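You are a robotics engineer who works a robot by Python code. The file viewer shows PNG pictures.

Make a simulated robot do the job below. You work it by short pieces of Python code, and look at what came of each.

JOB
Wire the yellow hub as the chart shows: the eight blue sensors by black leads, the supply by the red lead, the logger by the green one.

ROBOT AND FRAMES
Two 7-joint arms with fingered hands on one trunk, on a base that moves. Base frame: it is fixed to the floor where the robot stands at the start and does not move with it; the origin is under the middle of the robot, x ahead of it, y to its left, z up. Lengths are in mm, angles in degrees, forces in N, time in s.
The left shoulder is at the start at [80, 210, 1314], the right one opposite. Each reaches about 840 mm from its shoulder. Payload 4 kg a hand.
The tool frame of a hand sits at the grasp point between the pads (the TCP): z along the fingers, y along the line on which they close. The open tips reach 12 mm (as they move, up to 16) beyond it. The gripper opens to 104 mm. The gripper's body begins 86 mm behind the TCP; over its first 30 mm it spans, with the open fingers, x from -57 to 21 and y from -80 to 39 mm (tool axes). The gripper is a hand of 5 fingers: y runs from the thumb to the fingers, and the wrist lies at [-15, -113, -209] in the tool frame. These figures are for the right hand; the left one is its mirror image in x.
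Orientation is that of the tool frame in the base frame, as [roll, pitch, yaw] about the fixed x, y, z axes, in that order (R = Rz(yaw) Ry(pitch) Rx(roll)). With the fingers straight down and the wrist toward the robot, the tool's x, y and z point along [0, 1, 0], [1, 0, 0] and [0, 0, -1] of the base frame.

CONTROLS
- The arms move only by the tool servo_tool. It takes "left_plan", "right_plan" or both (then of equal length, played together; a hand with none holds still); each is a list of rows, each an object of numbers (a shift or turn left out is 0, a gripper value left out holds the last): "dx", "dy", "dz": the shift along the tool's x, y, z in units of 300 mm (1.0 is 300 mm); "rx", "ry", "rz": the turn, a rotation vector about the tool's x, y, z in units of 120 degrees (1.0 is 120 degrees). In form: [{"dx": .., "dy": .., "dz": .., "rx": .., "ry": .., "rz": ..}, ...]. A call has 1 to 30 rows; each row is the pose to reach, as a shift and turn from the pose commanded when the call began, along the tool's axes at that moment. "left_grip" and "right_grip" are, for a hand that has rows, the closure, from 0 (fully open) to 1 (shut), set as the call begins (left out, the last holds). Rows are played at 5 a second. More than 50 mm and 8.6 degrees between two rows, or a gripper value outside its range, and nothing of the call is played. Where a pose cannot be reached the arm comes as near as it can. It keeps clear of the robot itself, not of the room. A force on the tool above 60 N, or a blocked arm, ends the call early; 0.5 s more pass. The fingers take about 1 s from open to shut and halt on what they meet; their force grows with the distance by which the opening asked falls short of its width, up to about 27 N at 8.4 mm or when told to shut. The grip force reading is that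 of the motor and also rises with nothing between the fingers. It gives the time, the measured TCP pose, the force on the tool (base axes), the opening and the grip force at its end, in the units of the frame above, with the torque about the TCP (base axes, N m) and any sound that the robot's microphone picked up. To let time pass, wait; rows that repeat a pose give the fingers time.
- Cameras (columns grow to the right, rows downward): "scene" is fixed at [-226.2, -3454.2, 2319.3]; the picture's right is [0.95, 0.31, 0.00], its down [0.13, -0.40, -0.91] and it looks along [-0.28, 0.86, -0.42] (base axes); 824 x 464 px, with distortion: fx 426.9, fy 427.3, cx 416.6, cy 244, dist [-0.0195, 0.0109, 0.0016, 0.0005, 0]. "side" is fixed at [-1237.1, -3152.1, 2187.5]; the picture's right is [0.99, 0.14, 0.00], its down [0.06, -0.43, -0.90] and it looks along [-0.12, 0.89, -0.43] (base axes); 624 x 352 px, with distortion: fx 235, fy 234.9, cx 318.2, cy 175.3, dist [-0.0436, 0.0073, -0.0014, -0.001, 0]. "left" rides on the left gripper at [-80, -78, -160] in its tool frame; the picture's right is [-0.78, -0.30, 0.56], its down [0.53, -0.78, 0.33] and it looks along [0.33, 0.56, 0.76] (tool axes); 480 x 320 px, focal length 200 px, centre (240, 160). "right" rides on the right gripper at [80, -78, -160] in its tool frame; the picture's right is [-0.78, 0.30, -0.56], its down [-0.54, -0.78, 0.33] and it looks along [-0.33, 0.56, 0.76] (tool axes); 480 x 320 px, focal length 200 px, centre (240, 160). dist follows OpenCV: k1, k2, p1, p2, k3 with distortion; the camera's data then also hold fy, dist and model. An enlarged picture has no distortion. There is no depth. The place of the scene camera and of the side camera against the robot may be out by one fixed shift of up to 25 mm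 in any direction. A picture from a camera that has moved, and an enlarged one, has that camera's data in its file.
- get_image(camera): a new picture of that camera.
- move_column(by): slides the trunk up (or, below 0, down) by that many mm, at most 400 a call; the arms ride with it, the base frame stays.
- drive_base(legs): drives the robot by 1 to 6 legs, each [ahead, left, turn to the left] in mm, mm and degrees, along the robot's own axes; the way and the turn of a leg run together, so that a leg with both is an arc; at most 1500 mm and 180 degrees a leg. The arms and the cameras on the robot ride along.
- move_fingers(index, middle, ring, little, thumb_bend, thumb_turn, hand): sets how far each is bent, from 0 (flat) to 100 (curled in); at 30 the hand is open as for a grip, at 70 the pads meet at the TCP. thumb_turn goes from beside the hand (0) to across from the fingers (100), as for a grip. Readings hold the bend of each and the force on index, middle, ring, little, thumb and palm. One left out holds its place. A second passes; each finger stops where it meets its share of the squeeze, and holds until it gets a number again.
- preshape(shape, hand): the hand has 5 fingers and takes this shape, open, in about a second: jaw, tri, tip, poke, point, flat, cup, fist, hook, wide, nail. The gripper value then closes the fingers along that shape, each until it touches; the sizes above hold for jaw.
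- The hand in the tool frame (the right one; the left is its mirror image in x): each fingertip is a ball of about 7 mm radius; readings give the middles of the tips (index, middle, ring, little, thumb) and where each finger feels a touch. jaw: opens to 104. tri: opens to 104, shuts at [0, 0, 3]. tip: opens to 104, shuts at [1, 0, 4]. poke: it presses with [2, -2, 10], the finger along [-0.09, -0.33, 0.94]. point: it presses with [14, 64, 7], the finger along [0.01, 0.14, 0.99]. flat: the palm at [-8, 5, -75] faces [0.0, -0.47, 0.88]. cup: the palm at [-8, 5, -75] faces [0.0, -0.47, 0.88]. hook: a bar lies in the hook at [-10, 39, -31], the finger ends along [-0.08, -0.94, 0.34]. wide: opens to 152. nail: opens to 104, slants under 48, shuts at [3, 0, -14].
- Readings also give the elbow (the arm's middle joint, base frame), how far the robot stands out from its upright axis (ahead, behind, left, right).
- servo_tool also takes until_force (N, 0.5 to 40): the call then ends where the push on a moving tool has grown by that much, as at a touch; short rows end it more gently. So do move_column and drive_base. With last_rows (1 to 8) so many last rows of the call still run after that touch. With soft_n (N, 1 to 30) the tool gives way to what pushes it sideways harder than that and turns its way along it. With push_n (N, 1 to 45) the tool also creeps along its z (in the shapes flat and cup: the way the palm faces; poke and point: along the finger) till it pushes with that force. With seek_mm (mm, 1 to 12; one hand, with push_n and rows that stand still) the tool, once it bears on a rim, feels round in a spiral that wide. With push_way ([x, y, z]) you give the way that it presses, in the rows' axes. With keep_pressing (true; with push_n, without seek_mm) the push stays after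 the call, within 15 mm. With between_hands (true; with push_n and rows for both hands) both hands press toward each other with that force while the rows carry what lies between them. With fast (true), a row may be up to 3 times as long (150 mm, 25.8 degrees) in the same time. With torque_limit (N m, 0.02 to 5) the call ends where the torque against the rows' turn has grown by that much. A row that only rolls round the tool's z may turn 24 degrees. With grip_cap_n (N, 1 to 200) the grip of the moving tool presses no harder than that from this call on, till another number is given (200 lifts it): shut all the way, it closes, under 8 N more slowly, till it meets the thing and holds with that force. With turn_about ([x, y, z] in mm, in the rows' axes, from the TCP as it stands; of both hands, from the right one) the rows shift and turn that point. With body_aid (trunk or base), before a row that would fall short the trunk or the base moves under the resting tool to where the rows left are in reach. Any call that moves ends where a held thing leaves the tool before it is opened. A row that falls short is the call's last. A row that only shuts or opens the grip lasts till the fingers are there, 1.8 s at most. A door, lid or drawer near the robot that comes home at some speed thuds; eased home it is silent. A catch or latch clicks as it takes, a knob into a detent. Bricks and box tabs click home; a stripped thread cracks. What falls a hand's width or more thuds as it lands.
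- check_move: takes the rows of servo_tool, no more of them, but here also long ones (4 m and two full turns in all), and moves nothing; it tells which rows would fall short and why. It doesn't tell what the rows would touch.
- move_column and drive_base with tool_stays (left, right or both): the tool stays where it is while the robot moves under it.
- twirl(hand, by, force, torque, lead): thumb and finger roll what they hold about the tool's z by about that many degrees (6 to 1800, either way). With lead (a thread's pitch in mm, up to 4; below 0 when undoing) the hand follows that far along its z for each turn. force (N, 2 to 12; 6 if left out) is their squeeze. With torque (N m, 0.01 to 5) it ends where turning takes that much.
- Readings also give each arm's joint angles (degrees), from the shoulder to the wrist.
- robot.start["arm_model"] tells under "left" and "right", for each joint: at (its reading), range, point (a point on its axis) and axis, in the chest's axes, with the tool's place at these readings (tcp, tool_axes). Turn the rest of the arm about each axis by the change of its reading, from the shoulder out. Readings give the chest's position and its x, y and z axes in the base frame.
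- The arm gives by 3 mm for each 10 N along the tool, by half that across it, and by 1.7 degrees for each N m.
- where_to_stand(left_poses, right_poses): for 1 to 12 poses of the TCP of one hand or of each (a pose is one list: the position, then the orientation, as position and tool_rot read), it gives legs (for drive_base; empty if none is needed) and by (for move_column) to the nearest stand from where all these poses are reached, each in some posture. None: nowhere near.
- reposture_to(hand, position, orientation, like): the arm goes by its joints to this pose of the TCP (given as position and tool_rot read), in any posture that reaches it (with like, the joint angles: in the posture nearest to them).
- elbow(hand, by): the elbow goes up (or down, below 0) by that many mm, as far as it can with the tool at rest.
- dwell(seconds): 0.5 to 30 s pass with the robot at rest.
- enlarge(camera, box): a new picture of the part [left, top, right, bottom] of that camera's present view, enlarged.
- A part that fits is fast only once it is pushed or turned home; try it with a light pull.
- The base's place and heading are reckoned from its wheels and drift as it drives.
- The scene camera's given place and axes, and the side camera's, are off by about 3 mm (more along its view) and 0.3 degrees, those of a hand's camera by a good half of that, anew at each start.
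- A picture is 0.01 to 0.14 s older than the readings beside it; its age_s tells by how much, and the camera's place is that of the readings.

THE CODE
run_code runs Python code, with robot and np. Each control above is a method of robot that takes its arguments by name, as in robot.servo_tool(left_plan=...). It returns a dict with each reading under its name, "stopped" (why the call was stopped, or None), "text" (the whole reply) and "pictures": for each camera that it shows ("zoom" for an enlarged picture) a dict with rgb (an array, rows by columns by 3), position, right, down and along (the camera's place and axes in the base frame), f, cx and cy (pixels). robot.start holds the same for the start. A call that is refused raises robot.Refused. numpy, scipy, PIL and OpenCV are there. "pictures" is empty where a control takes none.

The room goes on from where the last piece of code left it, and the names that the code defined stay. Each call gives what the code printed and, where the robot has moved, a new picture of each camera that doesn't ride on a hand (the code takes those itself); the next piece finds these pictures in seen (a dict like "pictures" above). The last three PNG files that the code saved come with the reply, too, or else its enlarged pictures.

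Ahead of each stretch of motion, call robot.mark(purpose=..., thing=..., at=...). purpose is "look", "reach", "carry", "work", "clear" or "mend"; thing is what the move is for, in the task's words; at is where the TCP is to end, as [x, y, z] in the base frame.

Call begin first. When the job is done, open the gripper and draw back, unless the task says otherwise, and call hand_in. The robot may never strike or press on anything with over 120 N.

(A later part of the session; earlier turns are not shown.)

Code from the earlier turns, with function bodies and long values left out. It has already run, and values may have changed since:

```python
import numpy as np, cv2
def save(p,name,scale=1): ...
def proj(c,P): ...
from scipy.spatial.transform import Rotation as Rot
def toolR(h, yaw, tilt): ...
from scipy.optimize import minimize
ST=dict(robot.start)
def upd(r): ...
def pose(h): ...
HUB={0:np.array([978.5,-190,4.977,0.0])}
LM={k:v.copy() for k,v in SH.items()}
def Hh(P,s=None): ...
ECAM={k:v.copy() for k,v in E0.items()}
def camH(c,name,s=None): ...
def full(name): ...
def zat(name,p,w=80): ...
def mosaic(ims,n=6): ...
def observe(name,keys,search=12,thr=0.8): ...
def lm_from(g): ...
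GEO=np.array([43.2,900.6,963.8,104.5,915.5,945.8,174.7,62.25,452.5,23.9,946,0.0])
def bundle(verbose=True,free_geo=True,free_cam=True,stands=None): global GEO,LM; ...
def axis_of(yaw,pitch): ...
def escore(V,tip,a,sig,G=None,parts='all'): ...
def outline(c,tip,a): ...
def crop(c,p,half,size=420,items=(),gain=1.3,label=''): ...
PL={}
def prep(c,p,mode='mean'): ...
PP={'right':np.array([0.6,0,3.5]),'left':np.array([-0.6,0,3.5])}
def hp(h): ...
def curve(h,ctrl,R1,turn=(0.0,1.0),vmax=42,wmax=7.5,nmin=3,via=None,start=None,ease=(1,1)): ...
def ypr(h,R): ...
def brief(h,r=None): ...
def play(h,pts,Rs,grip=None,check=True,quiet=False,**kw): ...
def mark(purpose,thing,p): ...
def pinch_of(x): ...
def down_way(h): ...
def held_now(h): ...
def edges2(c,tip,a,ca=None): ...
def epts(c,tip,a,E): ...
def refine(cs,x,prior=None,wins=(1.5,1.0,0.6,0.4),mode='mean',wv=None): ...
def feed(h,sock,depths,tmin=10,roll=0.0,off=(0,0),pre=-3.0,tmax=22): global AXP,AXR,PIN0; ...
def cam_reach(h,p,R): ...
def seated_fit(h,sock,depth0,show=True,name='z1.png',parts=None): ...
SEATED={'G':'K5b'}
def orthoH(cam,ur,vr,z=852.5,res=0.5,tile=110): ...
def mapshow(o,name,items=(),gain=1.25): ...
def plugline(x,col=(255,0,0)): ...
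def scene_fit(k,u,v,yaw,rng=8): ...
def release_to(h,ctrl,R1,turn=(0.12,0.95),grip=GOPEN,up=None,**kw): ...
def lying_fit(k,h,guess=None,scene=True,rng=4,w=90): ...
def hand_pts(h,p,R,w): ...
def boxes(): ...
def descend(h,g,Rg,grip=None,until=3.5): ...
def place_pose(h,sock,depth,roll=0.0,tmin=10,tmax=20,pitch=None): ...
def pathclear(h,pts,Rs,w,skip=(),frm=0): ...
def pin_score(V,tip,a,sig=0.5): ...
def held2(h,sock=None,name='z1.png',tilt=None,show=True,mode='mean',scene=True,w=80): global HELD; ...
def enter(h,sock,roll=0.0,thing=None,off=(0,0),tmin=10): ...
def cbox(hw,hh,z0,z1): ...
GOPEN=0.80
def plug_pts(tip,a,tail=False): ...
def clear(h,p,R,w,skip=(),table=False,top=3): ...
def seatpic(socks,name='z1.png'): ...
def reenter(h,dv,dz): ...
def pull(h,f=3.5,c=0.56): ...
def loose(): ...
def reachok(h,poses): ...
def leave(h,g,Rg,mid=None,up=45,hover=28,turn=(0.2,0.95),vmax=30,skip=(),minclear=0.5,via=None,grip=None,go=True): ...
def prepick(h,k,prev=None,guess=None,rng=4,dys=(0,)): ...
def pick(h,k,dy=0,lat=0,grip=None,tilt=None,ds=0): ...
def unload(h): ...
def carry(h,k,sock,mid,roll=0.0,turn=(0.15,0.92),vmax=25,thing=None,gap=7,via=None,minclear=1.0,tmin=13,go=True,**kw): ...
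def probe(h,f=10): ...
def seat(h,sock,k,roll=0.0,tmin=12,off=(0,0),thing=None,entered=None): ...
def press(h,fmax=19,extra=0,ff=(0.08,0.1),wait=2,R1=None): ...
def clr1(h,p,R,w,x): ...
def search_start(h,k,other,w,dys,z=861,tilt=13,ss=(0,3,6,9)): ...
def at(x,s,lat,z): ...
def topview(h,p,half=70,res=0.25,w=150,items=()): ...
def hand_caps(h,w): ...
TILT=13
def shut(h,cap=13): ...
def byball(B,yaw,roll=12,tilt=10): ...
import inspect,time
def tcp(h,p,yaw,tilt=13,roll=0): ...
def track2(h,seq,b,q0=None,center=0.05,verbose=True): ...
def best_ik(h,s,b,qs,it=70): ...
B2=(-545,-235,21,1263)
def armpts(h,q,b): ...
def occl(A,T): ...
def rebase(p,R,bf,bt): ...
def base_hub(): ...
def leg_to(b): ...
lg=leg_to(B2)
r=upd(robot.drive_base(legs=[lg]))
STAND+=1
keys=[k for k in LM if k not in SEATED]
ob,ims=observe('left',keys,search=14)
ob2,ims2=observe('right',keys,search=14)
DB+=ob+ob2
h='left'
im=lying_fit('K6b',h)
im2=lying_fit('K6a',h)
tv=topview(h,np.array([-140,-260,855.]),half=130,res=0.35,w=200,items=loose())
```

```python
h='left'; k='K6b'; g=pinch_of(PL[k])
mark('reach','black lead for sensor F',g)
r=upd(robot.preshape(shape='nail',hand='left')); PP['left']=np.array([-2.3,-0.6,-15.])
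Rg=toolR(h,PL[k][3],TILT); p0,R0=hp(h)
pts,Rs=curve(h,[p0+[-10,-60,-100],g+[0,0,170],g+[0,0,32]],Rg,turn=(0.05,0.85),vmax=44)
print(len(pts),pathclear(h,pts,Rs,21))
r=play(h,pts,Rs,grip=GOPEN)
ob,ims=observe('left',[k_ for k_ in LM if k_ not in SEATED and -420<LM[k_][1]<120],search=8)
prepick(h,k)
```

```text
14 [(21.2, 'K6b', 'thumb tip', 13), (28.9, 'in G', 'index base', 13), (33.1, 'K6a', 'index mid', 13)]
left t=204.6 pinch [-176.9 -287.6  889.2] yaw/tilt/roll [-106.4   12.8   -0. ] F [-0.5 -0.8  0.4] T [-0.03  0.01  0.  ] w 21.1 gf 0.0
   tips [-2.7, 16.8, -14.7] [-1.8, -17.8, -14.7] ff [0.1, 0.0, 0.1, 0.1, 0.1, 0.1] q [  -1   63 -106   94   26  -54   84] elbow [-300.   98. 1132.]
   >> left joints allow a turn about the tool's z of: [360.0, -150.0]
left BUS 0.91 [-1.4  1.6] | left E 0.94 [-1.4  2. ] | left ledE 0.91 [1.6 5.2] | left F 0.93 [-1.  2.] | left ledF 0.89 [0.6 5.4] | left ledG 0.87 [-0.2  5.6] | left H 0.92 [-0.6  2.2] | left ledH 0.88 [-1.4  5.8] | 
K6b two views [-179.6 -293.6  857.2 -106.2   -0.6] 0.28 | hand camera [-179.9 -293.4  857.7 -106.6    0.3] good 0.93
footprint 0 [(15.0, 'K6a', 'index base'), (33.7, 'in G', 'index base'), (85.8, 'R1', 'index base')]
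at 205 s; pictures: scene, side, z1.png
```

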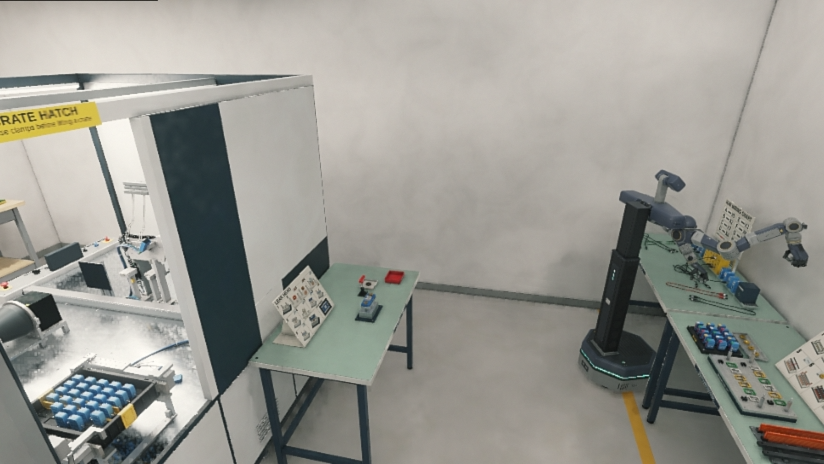

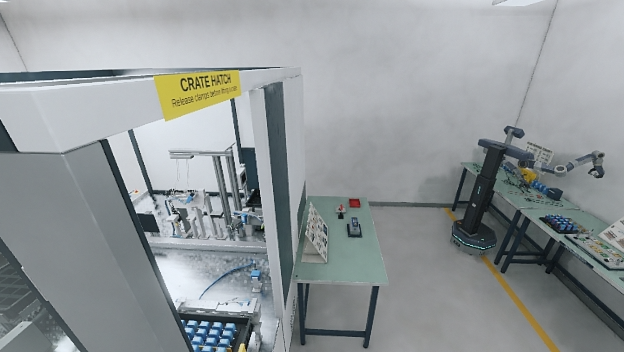

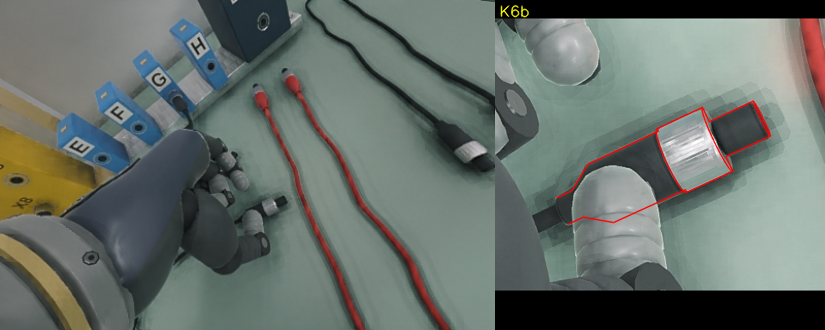

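```python
DB+=ob; bundle(free_geo=False); print(base_hub())
prepick(h,k); brief(h)
```

```text
n 140 rms 0.09 max 0.43 D GEO [ 42.92 904.55 967.46 103.8  919.48 949.41 173.66  61.89 449.48  23.09 949.91  -0.05] sd z 0.0
left [-0.01 -0.04  0.03  1.55 -2.59 -0.59] [0.05 0.04 0.05 0.47 0.57 0.35]
right [ 0.12  0.11 -0.05  0.94 -0.84  0.96] [0.05 0.04 0.04 0.41 0.39 0.26]
HUB [ 980.63 -192.38    5.51    0.  ] [0.72 0.5  0.07] last pic noise [(('left', 204.6), [0.08, -0.01, -0.02, -0.33, -0.59, -0.46])]
[-546.6731893  -241.61628747   20.68677005]
K6b two views [-178.9 -293.9  857.4 -106.2   -0.5] 0.3 | hand camera [-179.2 -293.8  858.1 -106.4    0.1] good 0.91
footprint 0 [(14.8, 'K6a', 'index base'), (33.0, 'in G', 'index base'), (85.3, 'R1', 'index base')]
left t=204.6 pinch [-176.9 -287.8  889.2] yaw/tilt/roll [-106.3   12.8   -0. ] F [-0.5 -0.8  0.4] T [-0.03  0.01  0.  ] w 21.1 gf 0.0
   tips [-2.7, 16.8, -14.7] [-1.8, -17.8, -14.7] ff [0.1, 0.0, 0.1, 0.1, 0.1, 0.1] q [  -1   63 -106   94   26  -54   84] elbow [-300.   97. 1132.]
at 205 s; pictures: z1.png
```

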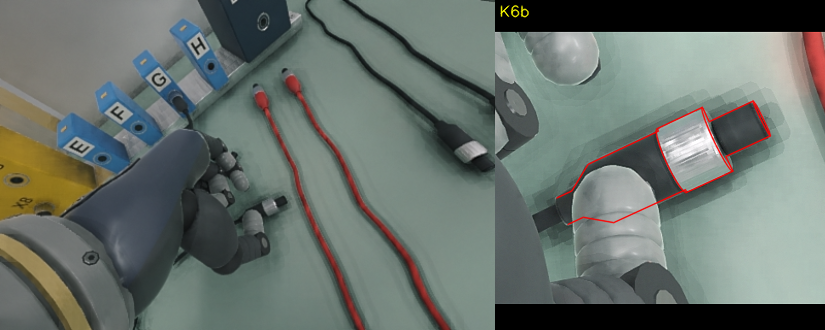

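```python
CUR=k; print(pick(h,k))
```

```text
left t=207.4 pinch [-175.9 -288.7  859. ] yaw/tilt/roll [-106.4   13.3    0. ] F [ 0.4 -0.5 -0.1] T [ 0.02 -0.01 -0.01] w 21.2 gf 0.0
   tips [-2.7, 16.8, -14.7] [-1.8, -17.8, -14.7] ff [0.0, 0.0, 0.0, 0.0, 0.5, 0.0] q [  -1   59 -108   90   22  -51   85] elbow [-309.   93. 1118.]
   >> left_touch: [-, -, -, -, [2.5, -21.2, -6.8]] | left joints allow a turn about the tool's z of: [360.0, -150.0] | stopped in row 10 (left hand): the force on the tool changed by as much as was asked; the commanded pose now lies on the row's line, as far along as the tool got
left t=209.5 pinch [-177.3 -288.8  857.7] yaw/tilt/roll [-106.4   13.3    0.1] F [-0.1  0.6  2.3] T [ 0.02 -0.02  0.02] w 9.9 gf 12.8
   tips [-3.6, 10.7, -13.8] [-2.6, -12.6, -16.2] ff [11.9, 0.0, 0.0, 0.0, 10.1, 0.1] q [  -1   59 -108   89   22  -51   85] elbow [-308.   94. 1116.]
   >> left_mean force: [-0.19, 0.05, 2.83] | left_touch: [[-3.4, 8.1, -13.0], -, -, -, [-2.6, -8.5, -15.1]] | right_mean force: [-0.17, -0.16, 0.09] | left joints allow a turn about the tool's z of: [360.0, -150.0]
held: tip [-187.5 -319.1  858.2] yaw,pitch [-108.8   -0.3] good 0.85 grip pt [ 0.1 -0.7] s 32.2 in-hand yaw,pitch [-2.4 13.6]  
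True
at 209 s; pictures: scene, side, z1.png
```

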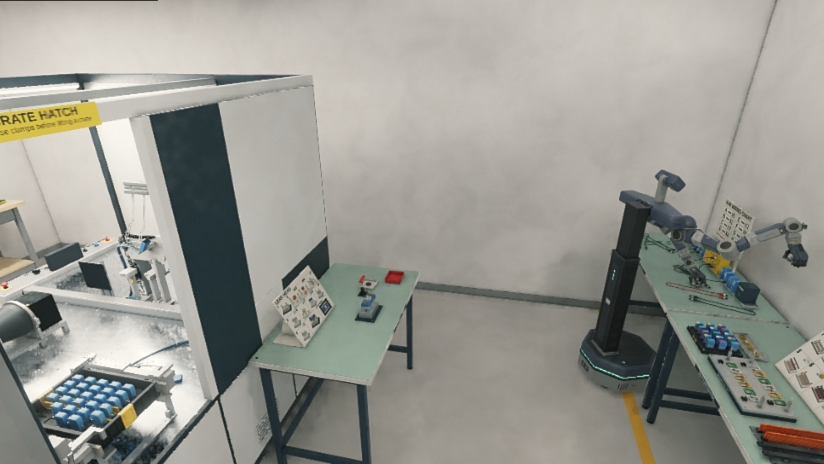

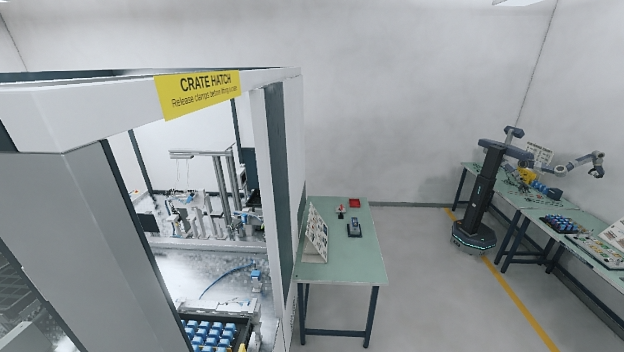

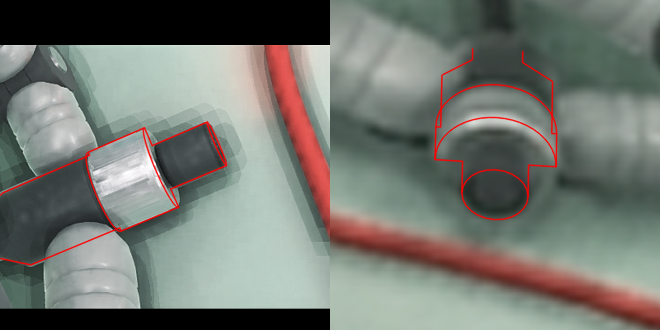

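```python
mid=lambda p,e:[p+[0,0,90],np.array([-230,-150,1030.]),np.array([-160,40,1040.]),e+[-45,15,75],e+[-14,0,8]]
pts,Rs=carry(h,k,'X6',mid,roll=23,go=False,vmax=28); print(np.round(pts[::2],0))
carry(h,k,'X6',mid,roll=23,vmax=28,thing='black lead plug to hub socket X6')
ob,ims=observe('left',[k_ for k_ in LM if k_ not in SEATED and -260<LM[k_][1]<320],search=6)
```

```text
rows 23 path clearance [(7.6, 'in X7', 'thumb mid', 22), (24.5, 'in X4', 'thumb mid', 18), (29.5, 'hub', 'thumb tip', 22)]
[[-177. -288.  865.]
 [-182. -272.  906.]
 [-187. -235.  944.]
 [-187. -191.  970.]
 [-183. -151.  986.]
 [-175. -113.  995.]
 [-163.  -77.  999.]
 [-145.  -42.  997.]
 [-119.   -9.  984.]
 [ -83.   11.  954.]
 [ -51.   12.  917.]
 [ -39.   10.  904.]]
rows 23 path clearance [(7.6, 'in X7', 'thumb mid', 22), (24.5, 'in X4', 'thumb mid', 18), (29.5, 'hub', 'thumb tip', 22)]
left t=214.5 pinch [-38.    7.5 905.6] yaw/tilt/roll [  7.1  11.6 -22.7] F [-0.  -0.5  0.3] T [0.03 0.01 0.01] w 7.7 gf 6.0
   tips [-3.1, 10.8, -13.1] [-2.9, -13.1, -14.3] ff [5.3, 0.1, 0.1, 0.0, 5.8, 0.0] q [ 14  62 -80  69  42 -88 132] elbow [-345.  152. 1121.]
   >> left_touch: [[-4.0, 6.6, -12.4], -, -, -, [-2.9, -7.3, -12.7]] | left joints allow a turn about the tool's z of: [210.0, -90.0]
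held: tip [ -5.5  16.1 913.8] yaw,pitch [16.3 14.1] good 0.76 grip pt [-0.6  0.5] s 34.8 in-hand yaw,pitch [ 7.1 -6. ] scene: +4.5 along the ray (score 0.62) unused tip-socket [-5.5  5.4  9.3]
left X1 0.46 [3.6 3. ] | left X5 0.27 [-7. -7.] | left X2 0.27 [ 3.6 -7. ] | left X6 0.42 [-7.  -3.8] | left X3 0.46 [-3. -7.] | left POWER 0.16 [ 7.  -1.2] |
at 214 s; pictures: scene, side, z1.png
```

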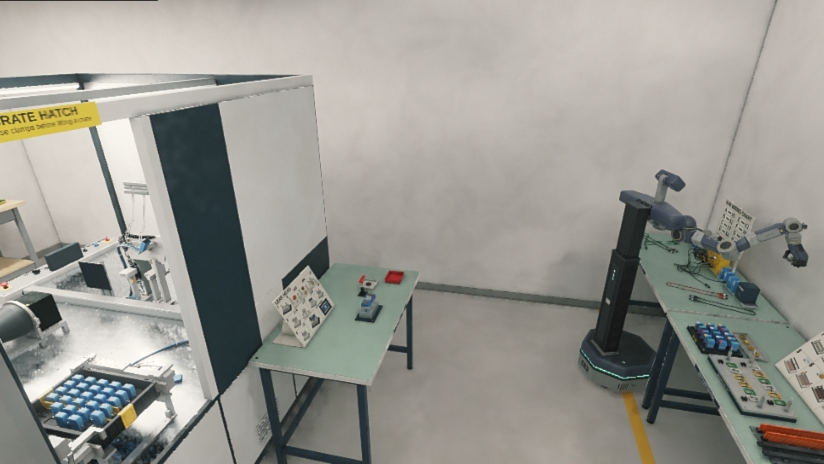

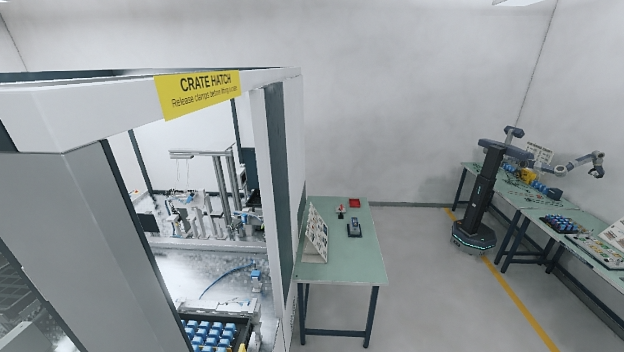

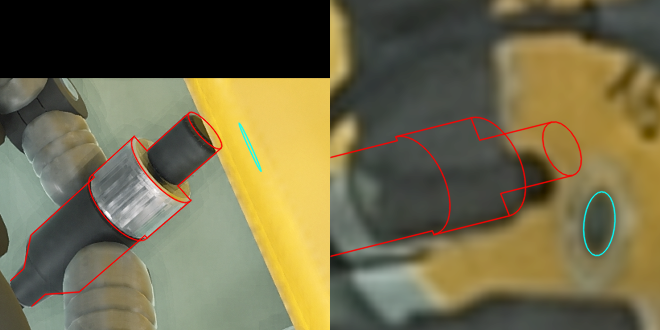

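```python
c=camH(zat(h,hp(h)[0]+[10,0,0],90),h); cS=camH(zat('scene',hp(h)[0],136),'scene')
p,R=hp(h)
save(np.hstack([crop(c,p+[8,0,0],38,600),crop(cS,p+[8,0,0],45,600)]),'z2.png')
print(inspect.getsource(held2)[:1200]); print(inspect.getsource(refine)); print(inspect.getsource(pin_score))
print(ST['time_s'])
```

```text
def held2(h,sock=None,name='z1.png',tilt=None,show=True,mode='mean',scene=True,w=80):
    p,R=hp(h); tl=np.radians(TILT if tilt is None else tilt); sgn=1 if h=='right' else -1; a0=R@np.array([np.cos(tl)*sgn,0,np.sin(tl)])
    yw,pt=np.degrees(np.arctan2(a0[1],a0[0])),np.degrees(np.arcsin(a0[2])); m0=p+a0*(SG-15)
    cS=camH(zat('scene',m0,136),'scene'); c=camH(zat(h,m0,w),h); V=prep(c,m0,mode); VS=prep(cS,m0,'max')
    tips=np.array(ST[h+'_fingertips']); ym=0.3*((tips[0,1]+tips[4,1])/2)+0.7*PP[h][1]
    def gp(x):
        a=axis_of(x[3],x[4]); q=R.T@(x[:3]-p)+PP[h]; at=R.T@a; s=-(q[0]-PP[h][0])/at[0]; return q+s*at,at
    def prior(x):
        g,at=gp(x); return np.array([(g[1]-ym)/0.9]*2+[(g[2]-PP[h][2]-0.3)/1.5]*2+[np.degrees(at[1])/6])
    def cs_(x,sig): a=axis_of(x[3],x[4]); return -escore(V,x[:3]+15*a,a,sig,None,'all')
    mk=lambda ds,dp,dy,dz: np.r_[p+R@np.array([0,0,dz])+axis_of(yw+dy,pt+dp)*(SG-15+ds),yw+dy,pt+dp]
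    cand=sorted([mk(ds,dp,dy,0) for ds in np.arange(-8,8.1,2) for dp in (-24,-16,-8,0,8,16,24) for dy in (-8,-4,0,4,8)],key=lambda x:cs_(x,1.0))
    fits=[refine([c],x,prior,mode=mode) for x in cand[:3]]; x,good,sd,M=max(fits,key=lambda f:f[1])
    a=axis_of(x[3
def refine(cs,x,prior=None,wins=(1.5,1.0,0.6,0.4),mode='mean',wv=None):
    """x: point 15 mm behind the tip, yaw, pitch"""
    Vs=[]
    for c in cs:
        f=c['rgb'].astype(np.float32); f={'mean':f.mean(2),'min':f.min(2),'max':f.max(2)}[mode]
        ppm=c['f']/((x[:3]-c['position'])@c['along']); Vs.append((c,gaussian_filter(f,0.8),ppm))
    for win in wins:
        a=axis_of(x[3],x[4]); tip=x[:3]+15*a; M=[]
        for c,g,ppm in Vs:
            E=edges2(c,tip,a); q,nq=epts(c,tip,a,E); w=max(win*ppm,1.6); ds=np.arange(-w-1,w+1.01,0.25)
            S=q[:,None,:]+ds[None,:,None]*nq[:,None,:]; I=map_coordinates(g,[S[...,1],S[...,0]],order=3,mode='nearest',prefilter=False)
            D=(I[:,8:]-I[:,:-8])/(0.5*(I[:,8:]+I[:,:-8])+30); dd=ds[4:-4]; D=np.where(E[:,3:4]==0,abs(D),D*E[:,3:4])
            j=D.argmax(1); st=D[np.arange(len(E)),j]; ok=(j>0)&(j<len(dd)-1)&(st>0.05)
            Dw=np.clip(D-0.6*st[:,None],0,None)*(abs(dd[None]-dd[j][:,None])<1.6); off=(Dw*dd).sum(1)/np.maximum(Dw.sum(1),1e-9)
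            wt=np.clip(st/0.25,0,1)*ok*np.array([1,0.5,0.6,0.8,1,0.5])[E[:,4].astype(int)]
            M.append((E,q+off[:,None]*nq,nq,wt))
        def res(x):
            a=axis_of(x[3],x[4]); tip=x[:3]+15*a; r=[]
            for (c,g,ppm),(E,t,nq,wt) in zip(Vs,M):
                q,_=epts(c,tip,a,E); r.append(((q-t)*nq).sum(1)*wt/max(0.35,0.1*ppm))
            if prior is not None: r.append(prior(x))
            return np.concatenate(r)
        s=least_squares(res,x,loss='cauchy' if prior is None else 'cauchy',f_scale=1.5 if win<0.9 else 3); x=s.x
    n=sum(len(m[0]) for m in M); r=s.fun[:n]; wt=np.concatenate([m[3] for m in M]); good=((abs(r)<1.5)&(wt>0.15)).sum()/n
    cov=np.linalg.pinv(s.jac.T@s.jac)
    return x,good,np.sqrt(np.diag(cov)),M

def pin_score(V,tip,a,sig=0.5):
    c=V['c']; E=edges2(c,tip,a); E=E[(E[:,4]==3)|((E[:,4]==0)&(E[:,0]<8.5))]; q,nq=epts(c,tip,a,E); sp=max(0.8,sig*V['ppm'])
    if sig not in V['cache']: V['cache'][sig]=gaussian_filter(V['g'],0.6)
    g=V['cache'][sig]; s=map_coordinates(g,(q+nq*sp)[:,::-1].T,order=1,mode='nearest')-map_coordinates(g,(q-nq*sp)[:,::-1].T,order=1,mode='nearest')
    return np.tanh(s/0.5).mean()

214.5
at 214 s; pictures: z2.png
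```

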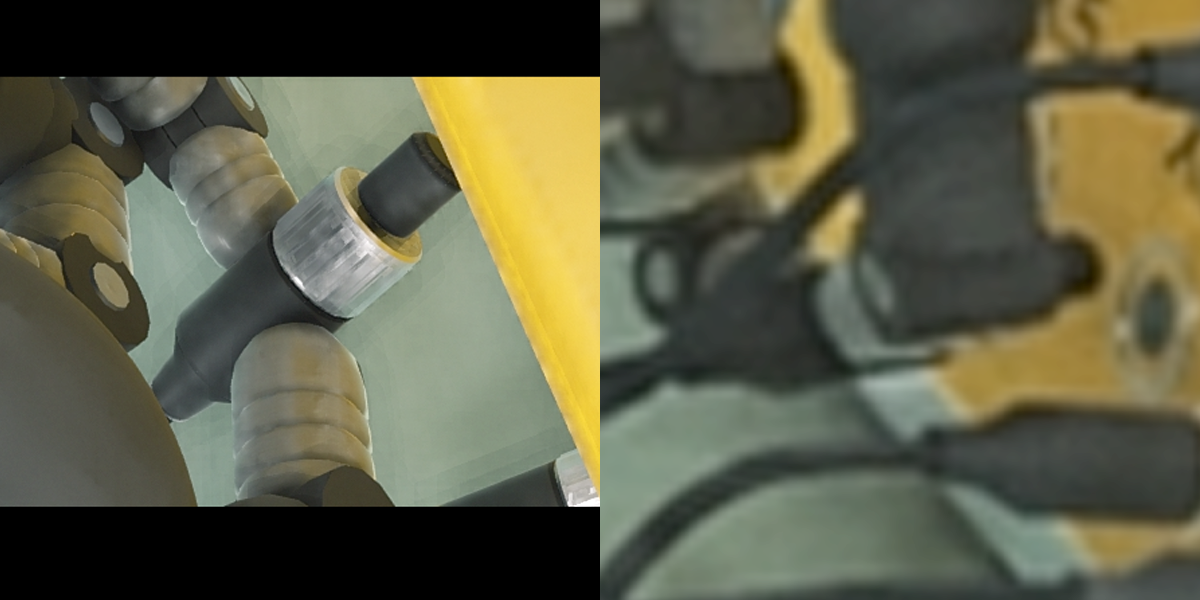

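```python
ims=[]
ex=np.array([1.,0,0])
for sk in ('X7','X4'):
    z=zat(h,LM[sk]+[-15,0,0],110)
    if z is None: continue
    c=camH(z,h); ims.append(crop(c,LM[sk]+[-15,0,0],30,450,outline(c,LM[sk]+[10.8,0,0],ex)+[(np.array([[0,-124,1008],[0,124,1008.]]),(0,255,255))],label=sk))
c=camH(full(h),h); im=cv2.resize(full(h)['rgb'],(675,450))
cS=camH(zat('scene',LM['X6'],136),'scene')
tip=hp(h)[0]+hp(h)[1]@(HELD['tip']-PP[h]); a=hp(h)[1]@HELD['a']
im2=crop(cS,LM['X6']+[-15,0,0],45,450,outline(cS,LM['X7']+[10.8,0,0],ex)+outline(cS,tip,a))
save(np.vstack([np.hstack(ims+[im2]),np.hstack([im,np.zeros((450,450*(len(ims)+1)-675,3),np.uint8)])]),'z2.png'); print(c['position'])
```

```text
[   9.93548035    3.41177464 1083.08478731]
at 214 s; pictures: z2.png
```

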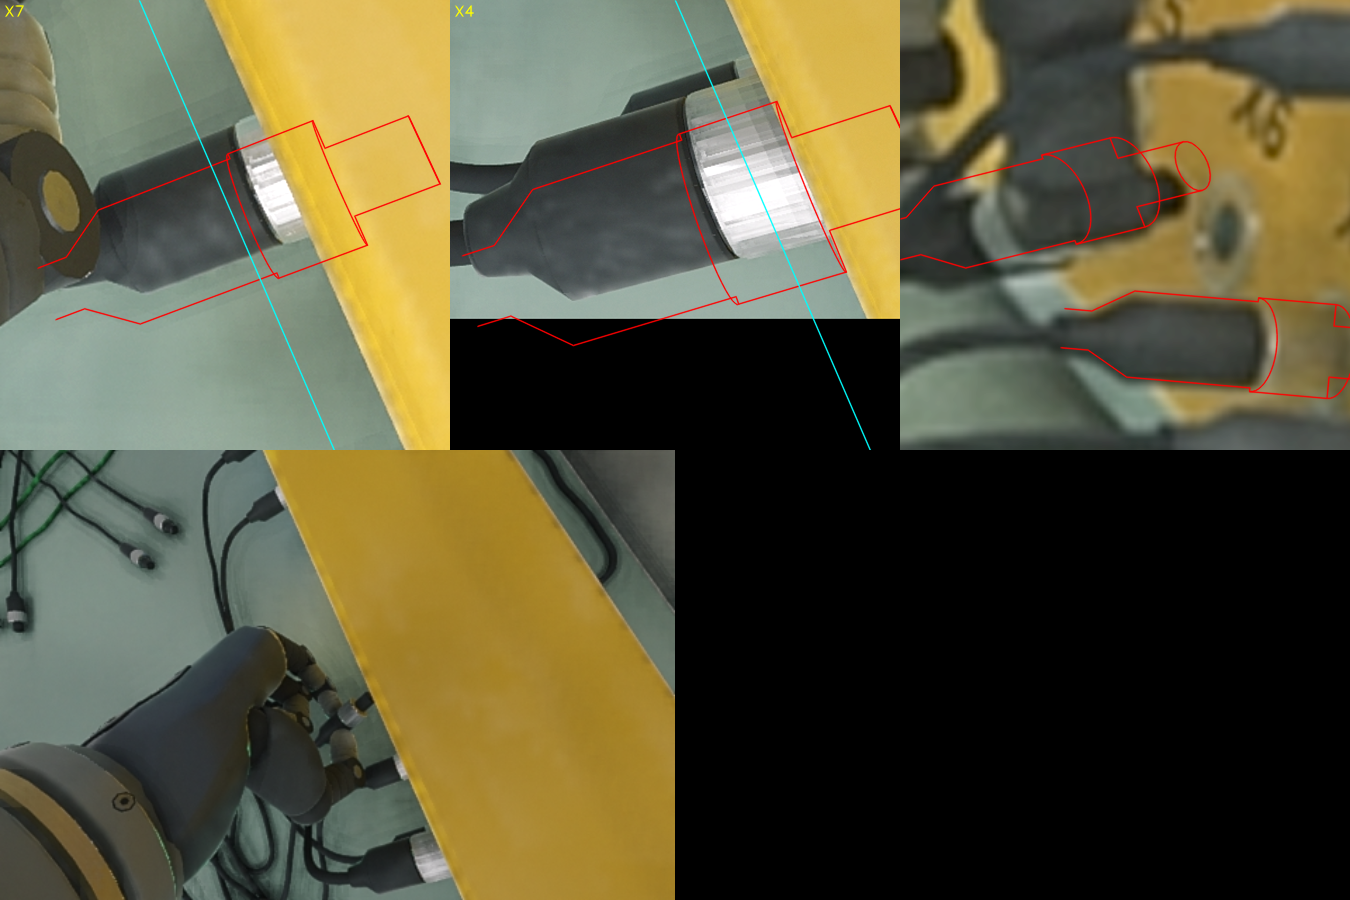

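```python
r=robot.get_image(camera='left'); c0=r['pictures']['left']; print(r['text'][:600])
P,R=pose('left'); print('cam in tool',R.T@(np.array(c0['position'])-P), 'age',c0.get('age_s'))
ob2,ims2=observe('right',['ledH'],search=10)
print(ST['robot x, y, heading'],ST['chest position'],ST['chest axes'])
for sk in ('X7','X4','C','D'):
    z=zat(h,LM[sk]+[-15,0,0],110)
    if z is None: continue
    c=camH(z,h); best=None
    V=prep(c,LM[sk],'mean')
    cand=[(escore(V,LM[sk]+[10.8+du,dv,0],ex,0.7,None,'all'),du,dv) for du in np.arange(-6,6.1,0.5) for dv in np.arange(-7,7.1,0.5)]
    print(sk,sorted(cand)[::-1][:3])
```

```text
taken
cam in tool [ -81.32140371  -75.72971004 -161.73966834] age 0.049
right ledH 0.92 [-1.4  0.4] | 
[459.7, -485.4, 26.2] [461.5, -483.3, 1265.0] [[0.8969, 0.4422, -0.0024], [-0.4422, 0.8969, 0.0016], [0.0029, -0.0004, 1.0]]
X7 [(np.float32(0.29537162), np.float64(2.5), np.float64(3.0)), (np.float32(0.2927437), np.float64(2.0), np.float64(3.0)), (np.float32(0.29142746), np.float64(2.5), np.float64(3.5))]
X4 [(np.float32(0.30330965), np.float64(2.0), np.float64(4.0)), (np.float32(0.3027346), np.float64(2.5), np.float64(4.0)), (np.float32(0.28935295), np.float64(2.0), np.float64(3.5))]
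C [(np.float32(0.14640456), np.float64(1.5), np.float64(1.0)), (np.float32(0.14613405), np.float64(1.0), np.float64(1.0)), (np.float32(0.14303747), np.float64(1.5), np.float64(0.5))]
D [(np.float32(0.3098365), np.float64(2.0), np.float64(3.0)), (np.float32(0.29806593), np.float64(2.0), np.float64(3.5)), (np.float32(0.29406428), np.float64(1.5), np.float64(3.0))]
at 214 s; pictures: 833_zoom.png, 834_zoom.png, 835_zoom.png
```

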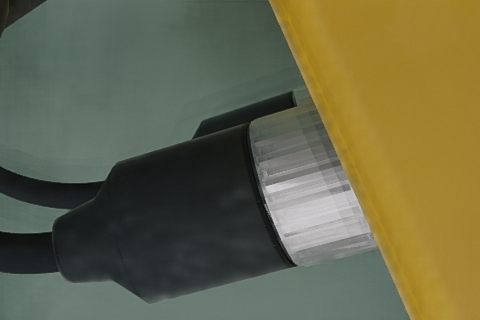

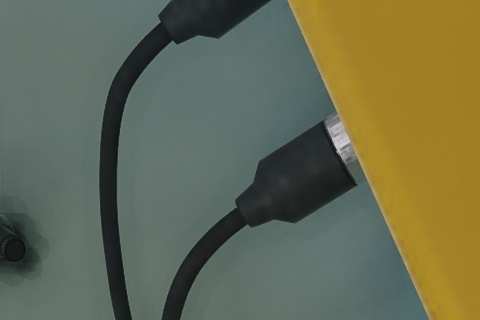

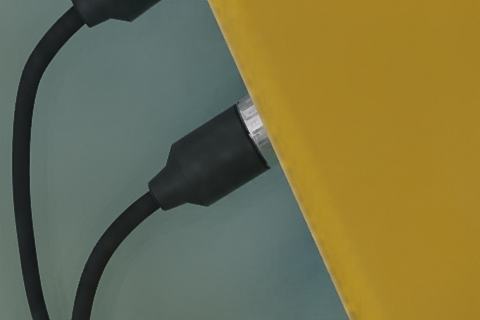

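```python
c1=robot.get_image(camera='right')['pictures']['right']; P,R=pose('right'); print('right cam in tool',R.T@(np.array(c1['position'])-P))
if '_lm0' not in globals(): _lm0=lm_from
def lm_from(g):
    L=_lm0(g)
    for k_ in [k_ for k_ in L if not k_.startswith('led')]: L['p'+k_]=L[k_]+[-16,0,0]
    return L
LM=lm_from(GEO)
def observe_plugs(name,socks,rng=6,thr=0.2,w=110):
    out=[]
    for sk in socks:
        z=zat(name,LM[sk]+[-15,0,0],w)
        if z is None: continue
        c=camH(z,name); V=prep(c,LM[sk],'mean'); f=lambda x,s:-escore(V,LM[sk]+[10.8+x[0],x[1],0],ex,s,None,'all')
        x=min([(du,dv) for du in np.arange(-rng,rng+.1,1.) for dv in np.arange(-rng,rng+.1,1.)],key=lambda x:f(x,0.8))
        s=minimize(f,x,args=(0.4,),method='Nelder-Mead',options=dict(initial_simplex=np.array([x,[x[0]+.5,x[1]],[x[0],x[1]+.5]]),xatol=0.03,fatol=1e-4))
        print(name,sk,s.x.round(1),'%.2f'%-s.fun,end=' | ')
        if -s.fun>thr: out.append(dict(k='p'+sk,cam=name,c={a:b for a,b in z.items() if a!='rgb'},uv=proj(c,LM['p'+sk]+[s.x[0],s.x[1],0]),stand=STAND,t=ST['time_s']))
    print(); return out
obp=observe_plugs('left',['X7','X4','D'])
bak=(GEO.copy(),{k_:v.copy() for k_,v in ECAM.items()},{k_:v.copy() for k_,v in HUB.items()},list(DB))
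DB+=obp+ob2; bundle(free_geo=False)
_=observe_plugs('left',['X7','X4','D']); _=observe('right',['ledH'])
print([(o['cam'],o['t'],o['stand']) for o in DB if o['k'] in ('ledH','X1','ledD')])
```

```text
right cam in tool [  79.14406027  -76.66798613 -160.77082331]
left X7 [2.2 3.2] 0.28 | left X4 [2.2 3.8] 0.27 | left D [1.9 3.1] 0.28 | 
n 144 rms 0.1 max 0.43 D GEO [ 42.92 904.55 967.46 103.8  919.48 949.41 173.66  61.89 449.48  23.09 949.91  -0.05] sd z 0.0
left [ 0.02 -0.06  0.02  0.63 -1.33 -0.38] [0.05 0.04 0.04 0.37 0.44 0.26]
right [ 0.14  0.1  -0.05  0.41 -0.6   0.65] [0.05 0.04 0.04 0.4  0.37 0.24]
HUB [ 980.42 -190.66    5.52    0.  ] [0.38 0.41 0.06] last pic noise [(('left', 214.5), [-0.02, -0.01, 0.02, -0.3, 1.02, -0.41]), (('right', 214.5), [0.02, 0.01, 0.01, 0.04, -0.11, 0.11])]
left X7 [0.9 0.9] 0.28 | left X4 [0.9 1.5] 0.27 | left D [0.5 0.7] 0.28 | 
right ledH 0.92 [-0.4  0.2] | 
[('left', 0, 0), ('right', 0, 0), ('scene', 0, 0), ('left', 4.3, 1), ('left', 4.3, 1), ('left', 4.3, 1), ('right', 4.3, 1), ('right', 4.3, 1), ('right', 14.8, 1), ('right', 80.8, 1), ('right', 102.0, 1), ('left', 199.6, 2), ('left', 199.6, 2), ('left', 199.6, 2), ('right', 199.6, 2), ('left', 204.6, 2), ('right', 214.5, 2)]
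at 214 s; pictures: 841_zoom.png, 842_zoom.png, 843_zoom.png
```

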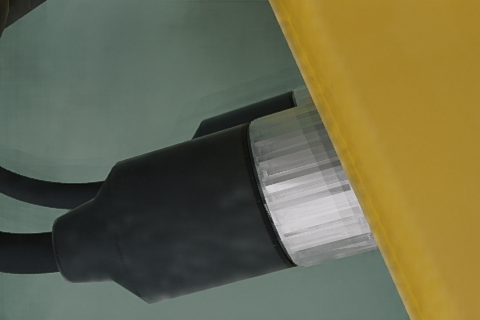

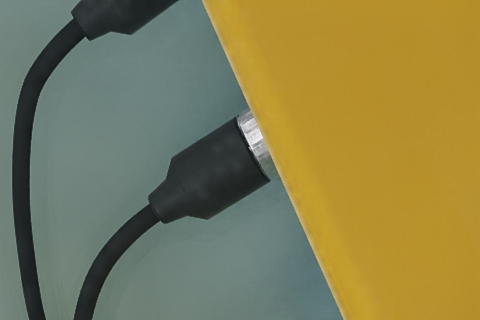

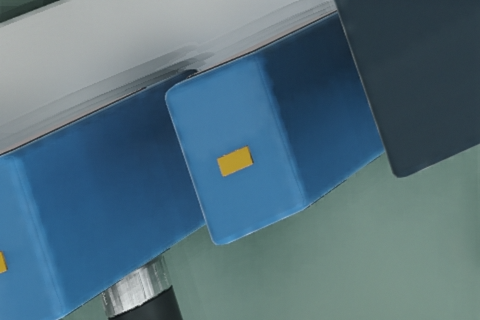

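```python
MOUNT={}
for hh in ('left','right'):
    s=robot.start; c_=s['pictures'][hh]; P=np.array(s[hh+'_position'],float); R=Rot.from_euler('xyz',s[hh+'_tool_rot'],degrees=True).as_matrix()
    MOUNT[hh]=(R.T@(np.array(c_['position'])-P),R.T@np.array([c_['right'],c_['down'],c_['along']]).T); print(hh,MOUNT[hh][0].round(2))
def campose(hh):
    c_=robot.get_image(camera=hh)['pictures'][hh]; M=np.array([c_['right'],c_['down'],c_['along']]).T; R=Rot.from_matrix(M@MOUNT[hh][1].T).as_matrix(); return np.array(c_['position'])-R@MOUNT[hh][0],R
for hh in ('left','right'):
    P,R=campose(hh); P1,R1=pose(hh); print(hh,'from camera',P.round(1),'ST',P1,'rot diff',np.degrees(Rot.from_matrix(R@R1.T).as_rotvec()).round(2))
r=upd(robot.dwell(seconds=0.5)); brief(h,r)
for hh in ('left','right'):
    P,R=campose(hh); P1,R1=pose(hh); print(hh,'from camera',P.round(1),'ST',P1,'rot diff',np.degrees(Rot.from_matrix(R@R1.T).as_rotvec()).round(2))
_=observe_plugs('left',['X7','X4','D'])
held2(h,'X6')
```

```text
left [ -79.87  -75.84 -160.5 ]
right [  77.28  -79.58 -159.03]
left from camera [ 944.8 -193.3  892.8] ST [ 943.8 -193.7  891.4] rot diff [-0.09  0.01  0.14]
right from camera [1102.1 -879.3 1251.4] ST [1098.8 -878.4 1250.5] rot diff [ 0.09  0.05 -0.07]
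left t=215.0 pinch [-38.    6.  905.7] yaw/tilt/roll [  7.1  11.7 -22.8] F [-0.8 -0.3  0.4] T [0.   0.04 0.01] w 7.7 gf 6.0
   tips [-3.1, 10.8, -13.1] [-2.9, -13.1, -14.3] ff [5.3, 0.1, 0.0, 0.0, 5.9, 0.1] q [ 14  62 -80  70  42 -88 132] elbow [-345.  147. 1119.]
   >> left_mean force: [-0.13, -0.55, 0.06] | left_touch: [[-4.1, 6.5, -12.4], -, -, -, [-2.8, -7.7, -13.6]] | right_mean force: [0.06, 0.25, 0.03]
left from camera [ 944.8 -193.   892.9] ST [ 943.8 -193.5  891.5] rot diff [0.   0.04 0.18]
right from camera [1102.1 -879.3 1251.4] ST [1098.8 -878.4 1250.5] rot diff [ 0.09  0.05 -0.07]
left X7 [0.8 0.9] 0.28 | left X4 [0.8 1.6] 0.27 | left D [0.5 0.6] 0.28 | 
held: tip [ -7.3  14.1 910.8] yaw,pitch [16.3 11.5] good 0.62 grip pt [-0.2  1.5] s 32.2 in-hand yaw,pitch [ 8.3 -3.6] scene: +3.8 along the ray (score 0.65) tip-socket [-7.3  3.4  6.3]
at 215 s; pictures: scene, side, z1.png
```

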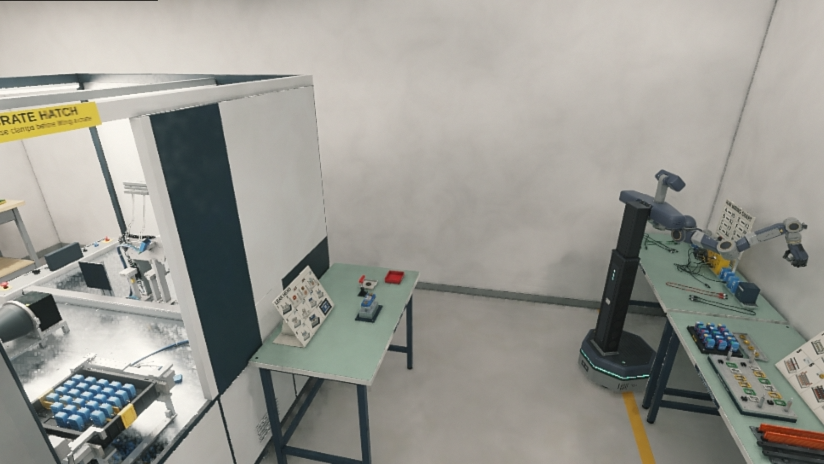

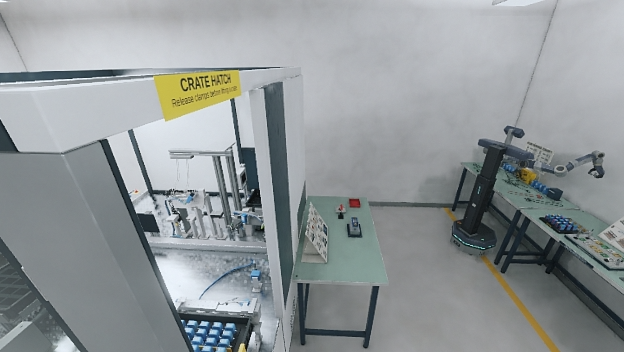

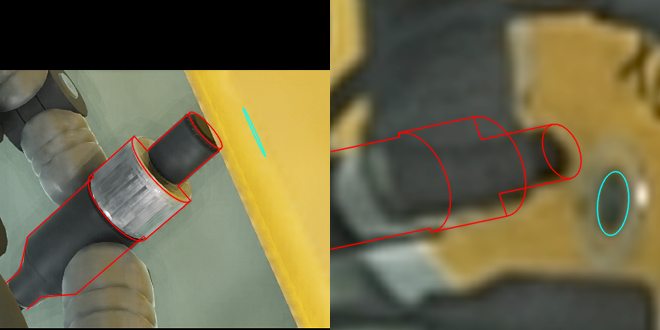

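```python
def capitems(c,h,w=10):
    p,R=hp(h); it=[]
    for i,(a_,b_,r_) in enumerate(hand_caps(h,w)[:8]):
        for e_ in (a_,b_):
            q=p+R@(e_-PP[h]); d=q-c['position']; d/=np.linalg.norm(d); e1=np.cross(d,[0,0,1.]); e1/=np.linalg.norm(e1); e2=np.cross(d,e1); th=np.linspace(0,2*np.pi,30)
            it.append((q+r_*(np.cos(th)[:,None]*e1+np.sin(th)[:,None]*e2),(0,255,0) if i in (3,4,5) else (80,140,255)))
    return it
p,R=hp(h); tip=p+R@(HELD['tip']-PP[h]); a=R@HELD['a']
zs=[zat('scene',LM['X6'],136) for i in range(4)]; cS=camH(zs[0],'scene'); cS['rgb']=np.mean([z['rgb'] for z in zs],0).astype(np.uint8)
save(np.hstack([crop(cS,p+[5,0,5],45,700,gain=2.2),crop(cS,p+[5,0,5],45,700,capitems(cS,h)+outline(cS,tip,a),gain=2.2)]),'z2.png')
```

```text
at 215 s; pictures: z2.png
```

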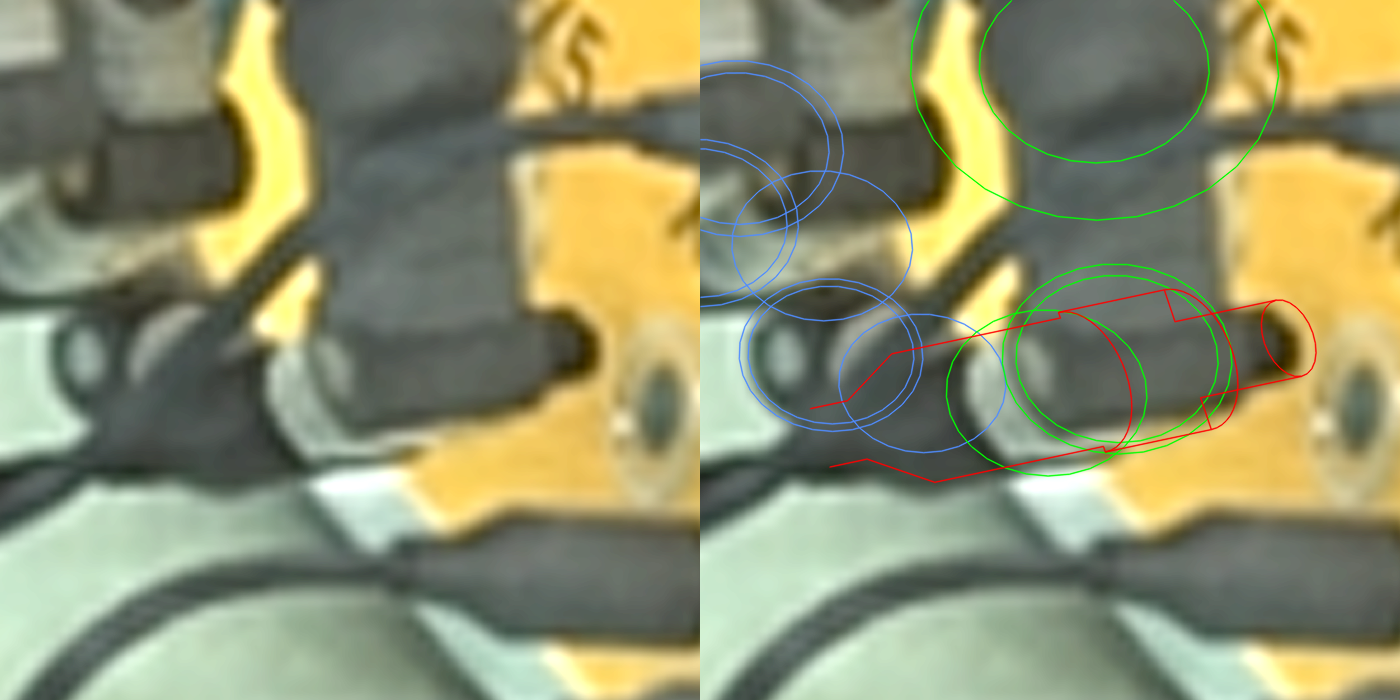

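```python
pts,Rs=feed(h,'X6',[5.8],roll=23,off=(1.0,0.6),tmin=6); print(clear(h,AXP+[13,0,0],AXR,10,skip=(CUR,),top=5),clear(h,AXP+[11,0,0],AXR,21,skip=(CUR,),top=3)); print(reachok(h,[(AXP+[24,0,0],AXR)]))
d=enter(h,'X6',roll=23,off=(1.0,0.6),tmin=6,thing='black lead plug into hub socket X6')
```

```text
[(1.1, 'hub', 'index base'), (8.8, 'in X7', 'thumb mid'), (17.8, 'chart', 'camera'), (24.7, 'in X4', 'thumb base'), (24.7, 'rail', 'index mid')] [(3.1, 'hub', 'index base'), (7.7, 'in X7', 'thumb mid'), (19.8, 'chart', 'camera')]
every row is in reach
clearance at home [(1.1, 'hub', 'index base'), (8.8, 'in X7', 'thumb mid'), (17.8, 'chart', 'camera')]
left t=217.7 pinch [-28.3  13.1 904.8] yaw/tilt/roll [ -5.3   8.7 -22.7] F [-3.2  0.3  0.6] T [-0.03 -0.03  0.05] w 6.1 gf 13.0
   tips [-4.0, 8.6, -13.7] [-2.9, -13.1, -14.3] ff [10.7, 0.0, 0.0, 0.1, 11.8, 0.0] q [ 14  64 -81  66  46 -85 116] elbow [-337.  155. 1131.]
   >> left_touch: [[-4.2, 5.5, -11.4], -, -, -, [-1.9, -8.5, -13.1]] | left joints allow a turn about the tool's z of: [80.0, -60.0] | stopped in row 10 (left hand): the force on the tool changed by as much as was asked; the commanded pose now lies on the row's line, as far along as the tool got
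depth 4.1 off axis [ 0.6 -1.6]
at 218 s; pictures: scene, side
```

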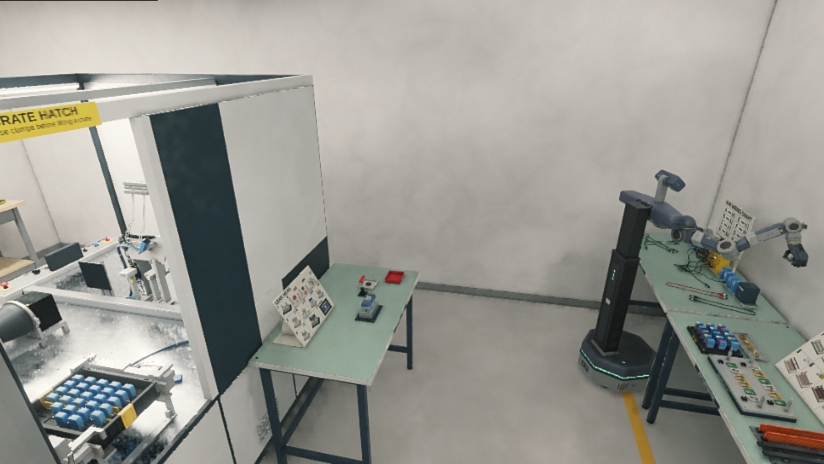

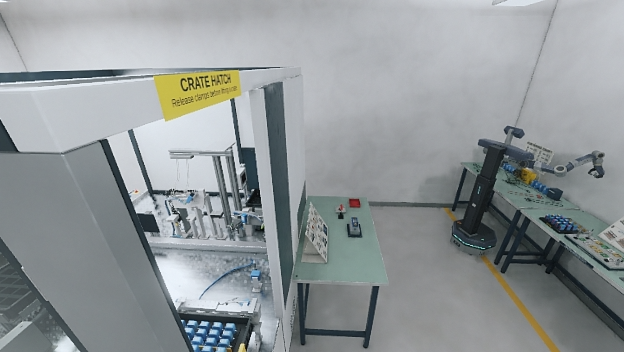

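```python
def look2(h,sock,name='z1.png',n=3):
    zs=[zat('scene',LM[sock],136) for i in range(n)]; cS=camH(zs[0],'scene'); cS['rgb']=np.mean([z['rgb'] for z in zs],0).astype(np.uint8)
    c=camH(zat(h,LM[sock]+[-15,0,0],90),h); th=np.linspace(0,2*np.pi,30); e_=[(LM[sock]+np.c_[0*th,4.8*np.cos(th),4.8*np.sin(th)],(0,255,255))]
    d=(hp(h)[0]-AXP)[0]
    save(np.hstack([crop(c,LM[sock]+[-15,0,0],32,450,outline(c,LM[sock]+[d,0,0],ex)),crop(cS,LM[sock]+[-12,0,0],32,450,gain=1.8),crop(cS,LM[sock]+[-12,0,0],32,450,outline(cS,LM[sock]+[d,0,0],ex)+e_,gain=1.8)]),name)
look2(h,'X6')
```

```text
at 218 s; pictures: z1.png
```

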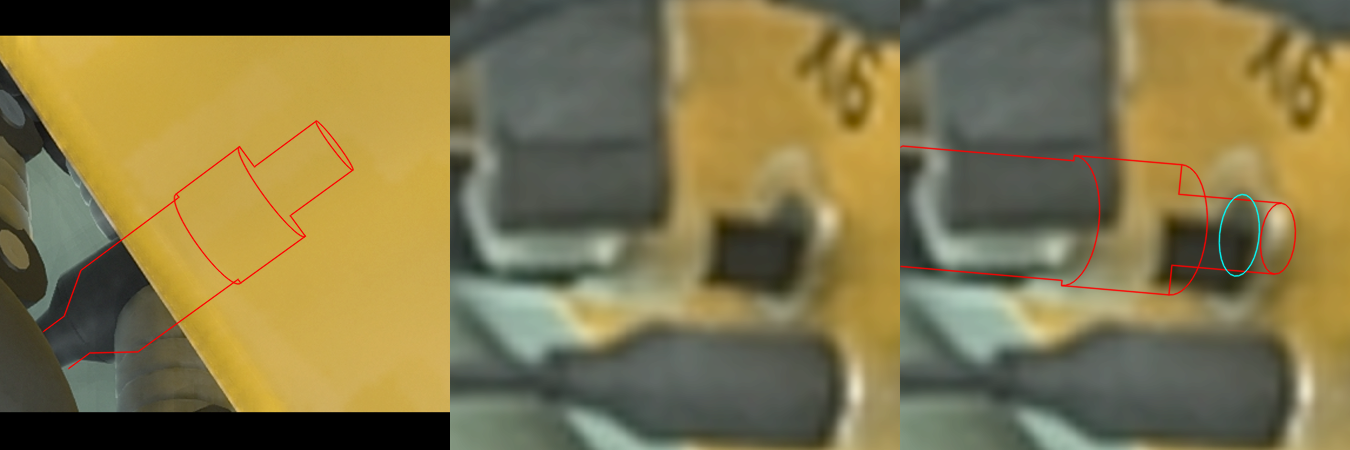

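```python
p0,R0=hp(h)
mark('mend','black lead plug into hub socket X6',LM['X6']+[-21,0,0])
pts=[p0+[-2.2,0.2,0.5],p0+[-3.4,0.9,2.9]]
r=play(h,pts,[R0]*2)
def pinfit(sock,guess=(-2,0,0),yaw=0,pitch=0,fixv=None,show=True,n=3,name='z1.png'):
    """pin in the scene picture: offset of its tip from the socket, across the line of sight"""
    zs=[zat('scene',LM[sock],136) for i in range(n)]; cS=camH(zs[0],'scene'); cS['rgb']=np.mean([z['rgb'] for z in zs],0).astype(np.uint8)
    VS=prep(cS,LM[sock],'max'); S=LM[sock]; dv=guess[1] if fixv is None else fixv
    f=lambda x:-pin_score(VS,S+[x[0],dv,x[1]],axis_of(yaw,x[2]))+((x[2]-pitch)/40)**2
    x=min([(guess[0]+a,guess[2]+b,pitch+c) for a in np.arange(-4,4.1,0.5) for b in np.arange(-5,5.1,0.5) for c in (-8,0,8)],key=f)
    s=minimize(f,x,method='Nelder-Mead',options=dict(initial_simplex=np.vstack([x,np.array(x)+np.diag([.4,.4,3])]),xatol=0.03,fatol=1e-4)); x=s.x
    print('pin (scene, dv=%.1f): du %.1f dz %.1f pitch %.1f score %.2f'%(dv,x[0],x[1],x[2],-s.fun))
    th=np.linspace(0,2*np.pi,30); e_=[(S+np.c_[0*th,4.8*np.cos(th),4.8*np.sin(th)],(0,255,255))]
    if show: save(np.hstack([crop(cS,S+[-8,0,0],24,450,gain=1.8),crop(cS,S+[-8,0,0],24,450,outline(cS,S+[x[0],dv,x[1]],axis_of(yaw,x[2]))+e_,gain=1.8)]),name)
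    return x
x=pinfit('X6')
_=observe_plugs('left',['X7','X4','D'])
c=camH(zat(h,LM['X6']+[-35,0,0],120),h); save(crop(c,LM['X6']+[-35,0,0],40,600,outline(c,LM['X6']+[x[0],0,x[1]],axis_of(0,x[2]))+outline(c,LM['X7']+[10.8,0,0],ex)),'z2.png')
```

```text
left t=218.5 pinch [-31.7  15.4 908. ] yaw/tilt/roll [ -5.2   8.8 -22.7] F [-1.1 -1.1 -0.4] T [0.03 0.04 0.01] w 6.1 gf 5.9
   tips [-3.9, 9.3, -13.3] [-2.9, -13.1, -14.3] ff [5.6, 0.0, 0.0, 0.0, 6.5, 0.2] q [ 15  64 -81  67  46 -86 117] elbow [-339.  157. 1130.]
   >> left_touch: [[-4.3, 5.9, -12.7], -, -, -, [-1.4, -8.5, -13.1]] | left joints allow a turn about the tool's z of: [80.0, -60.0]
pin (scene, dv=0.0): du 0.6 dz 1.0 pitch -1.0 score 0.67
left X7 [-1.1  1.1] 0.07 | left X4 [1.2 2.2] 0.26 | left D [-2.6  0.2] 0.08 |
at 219 s; pictures: scene, side, z1.png, z2.png
```

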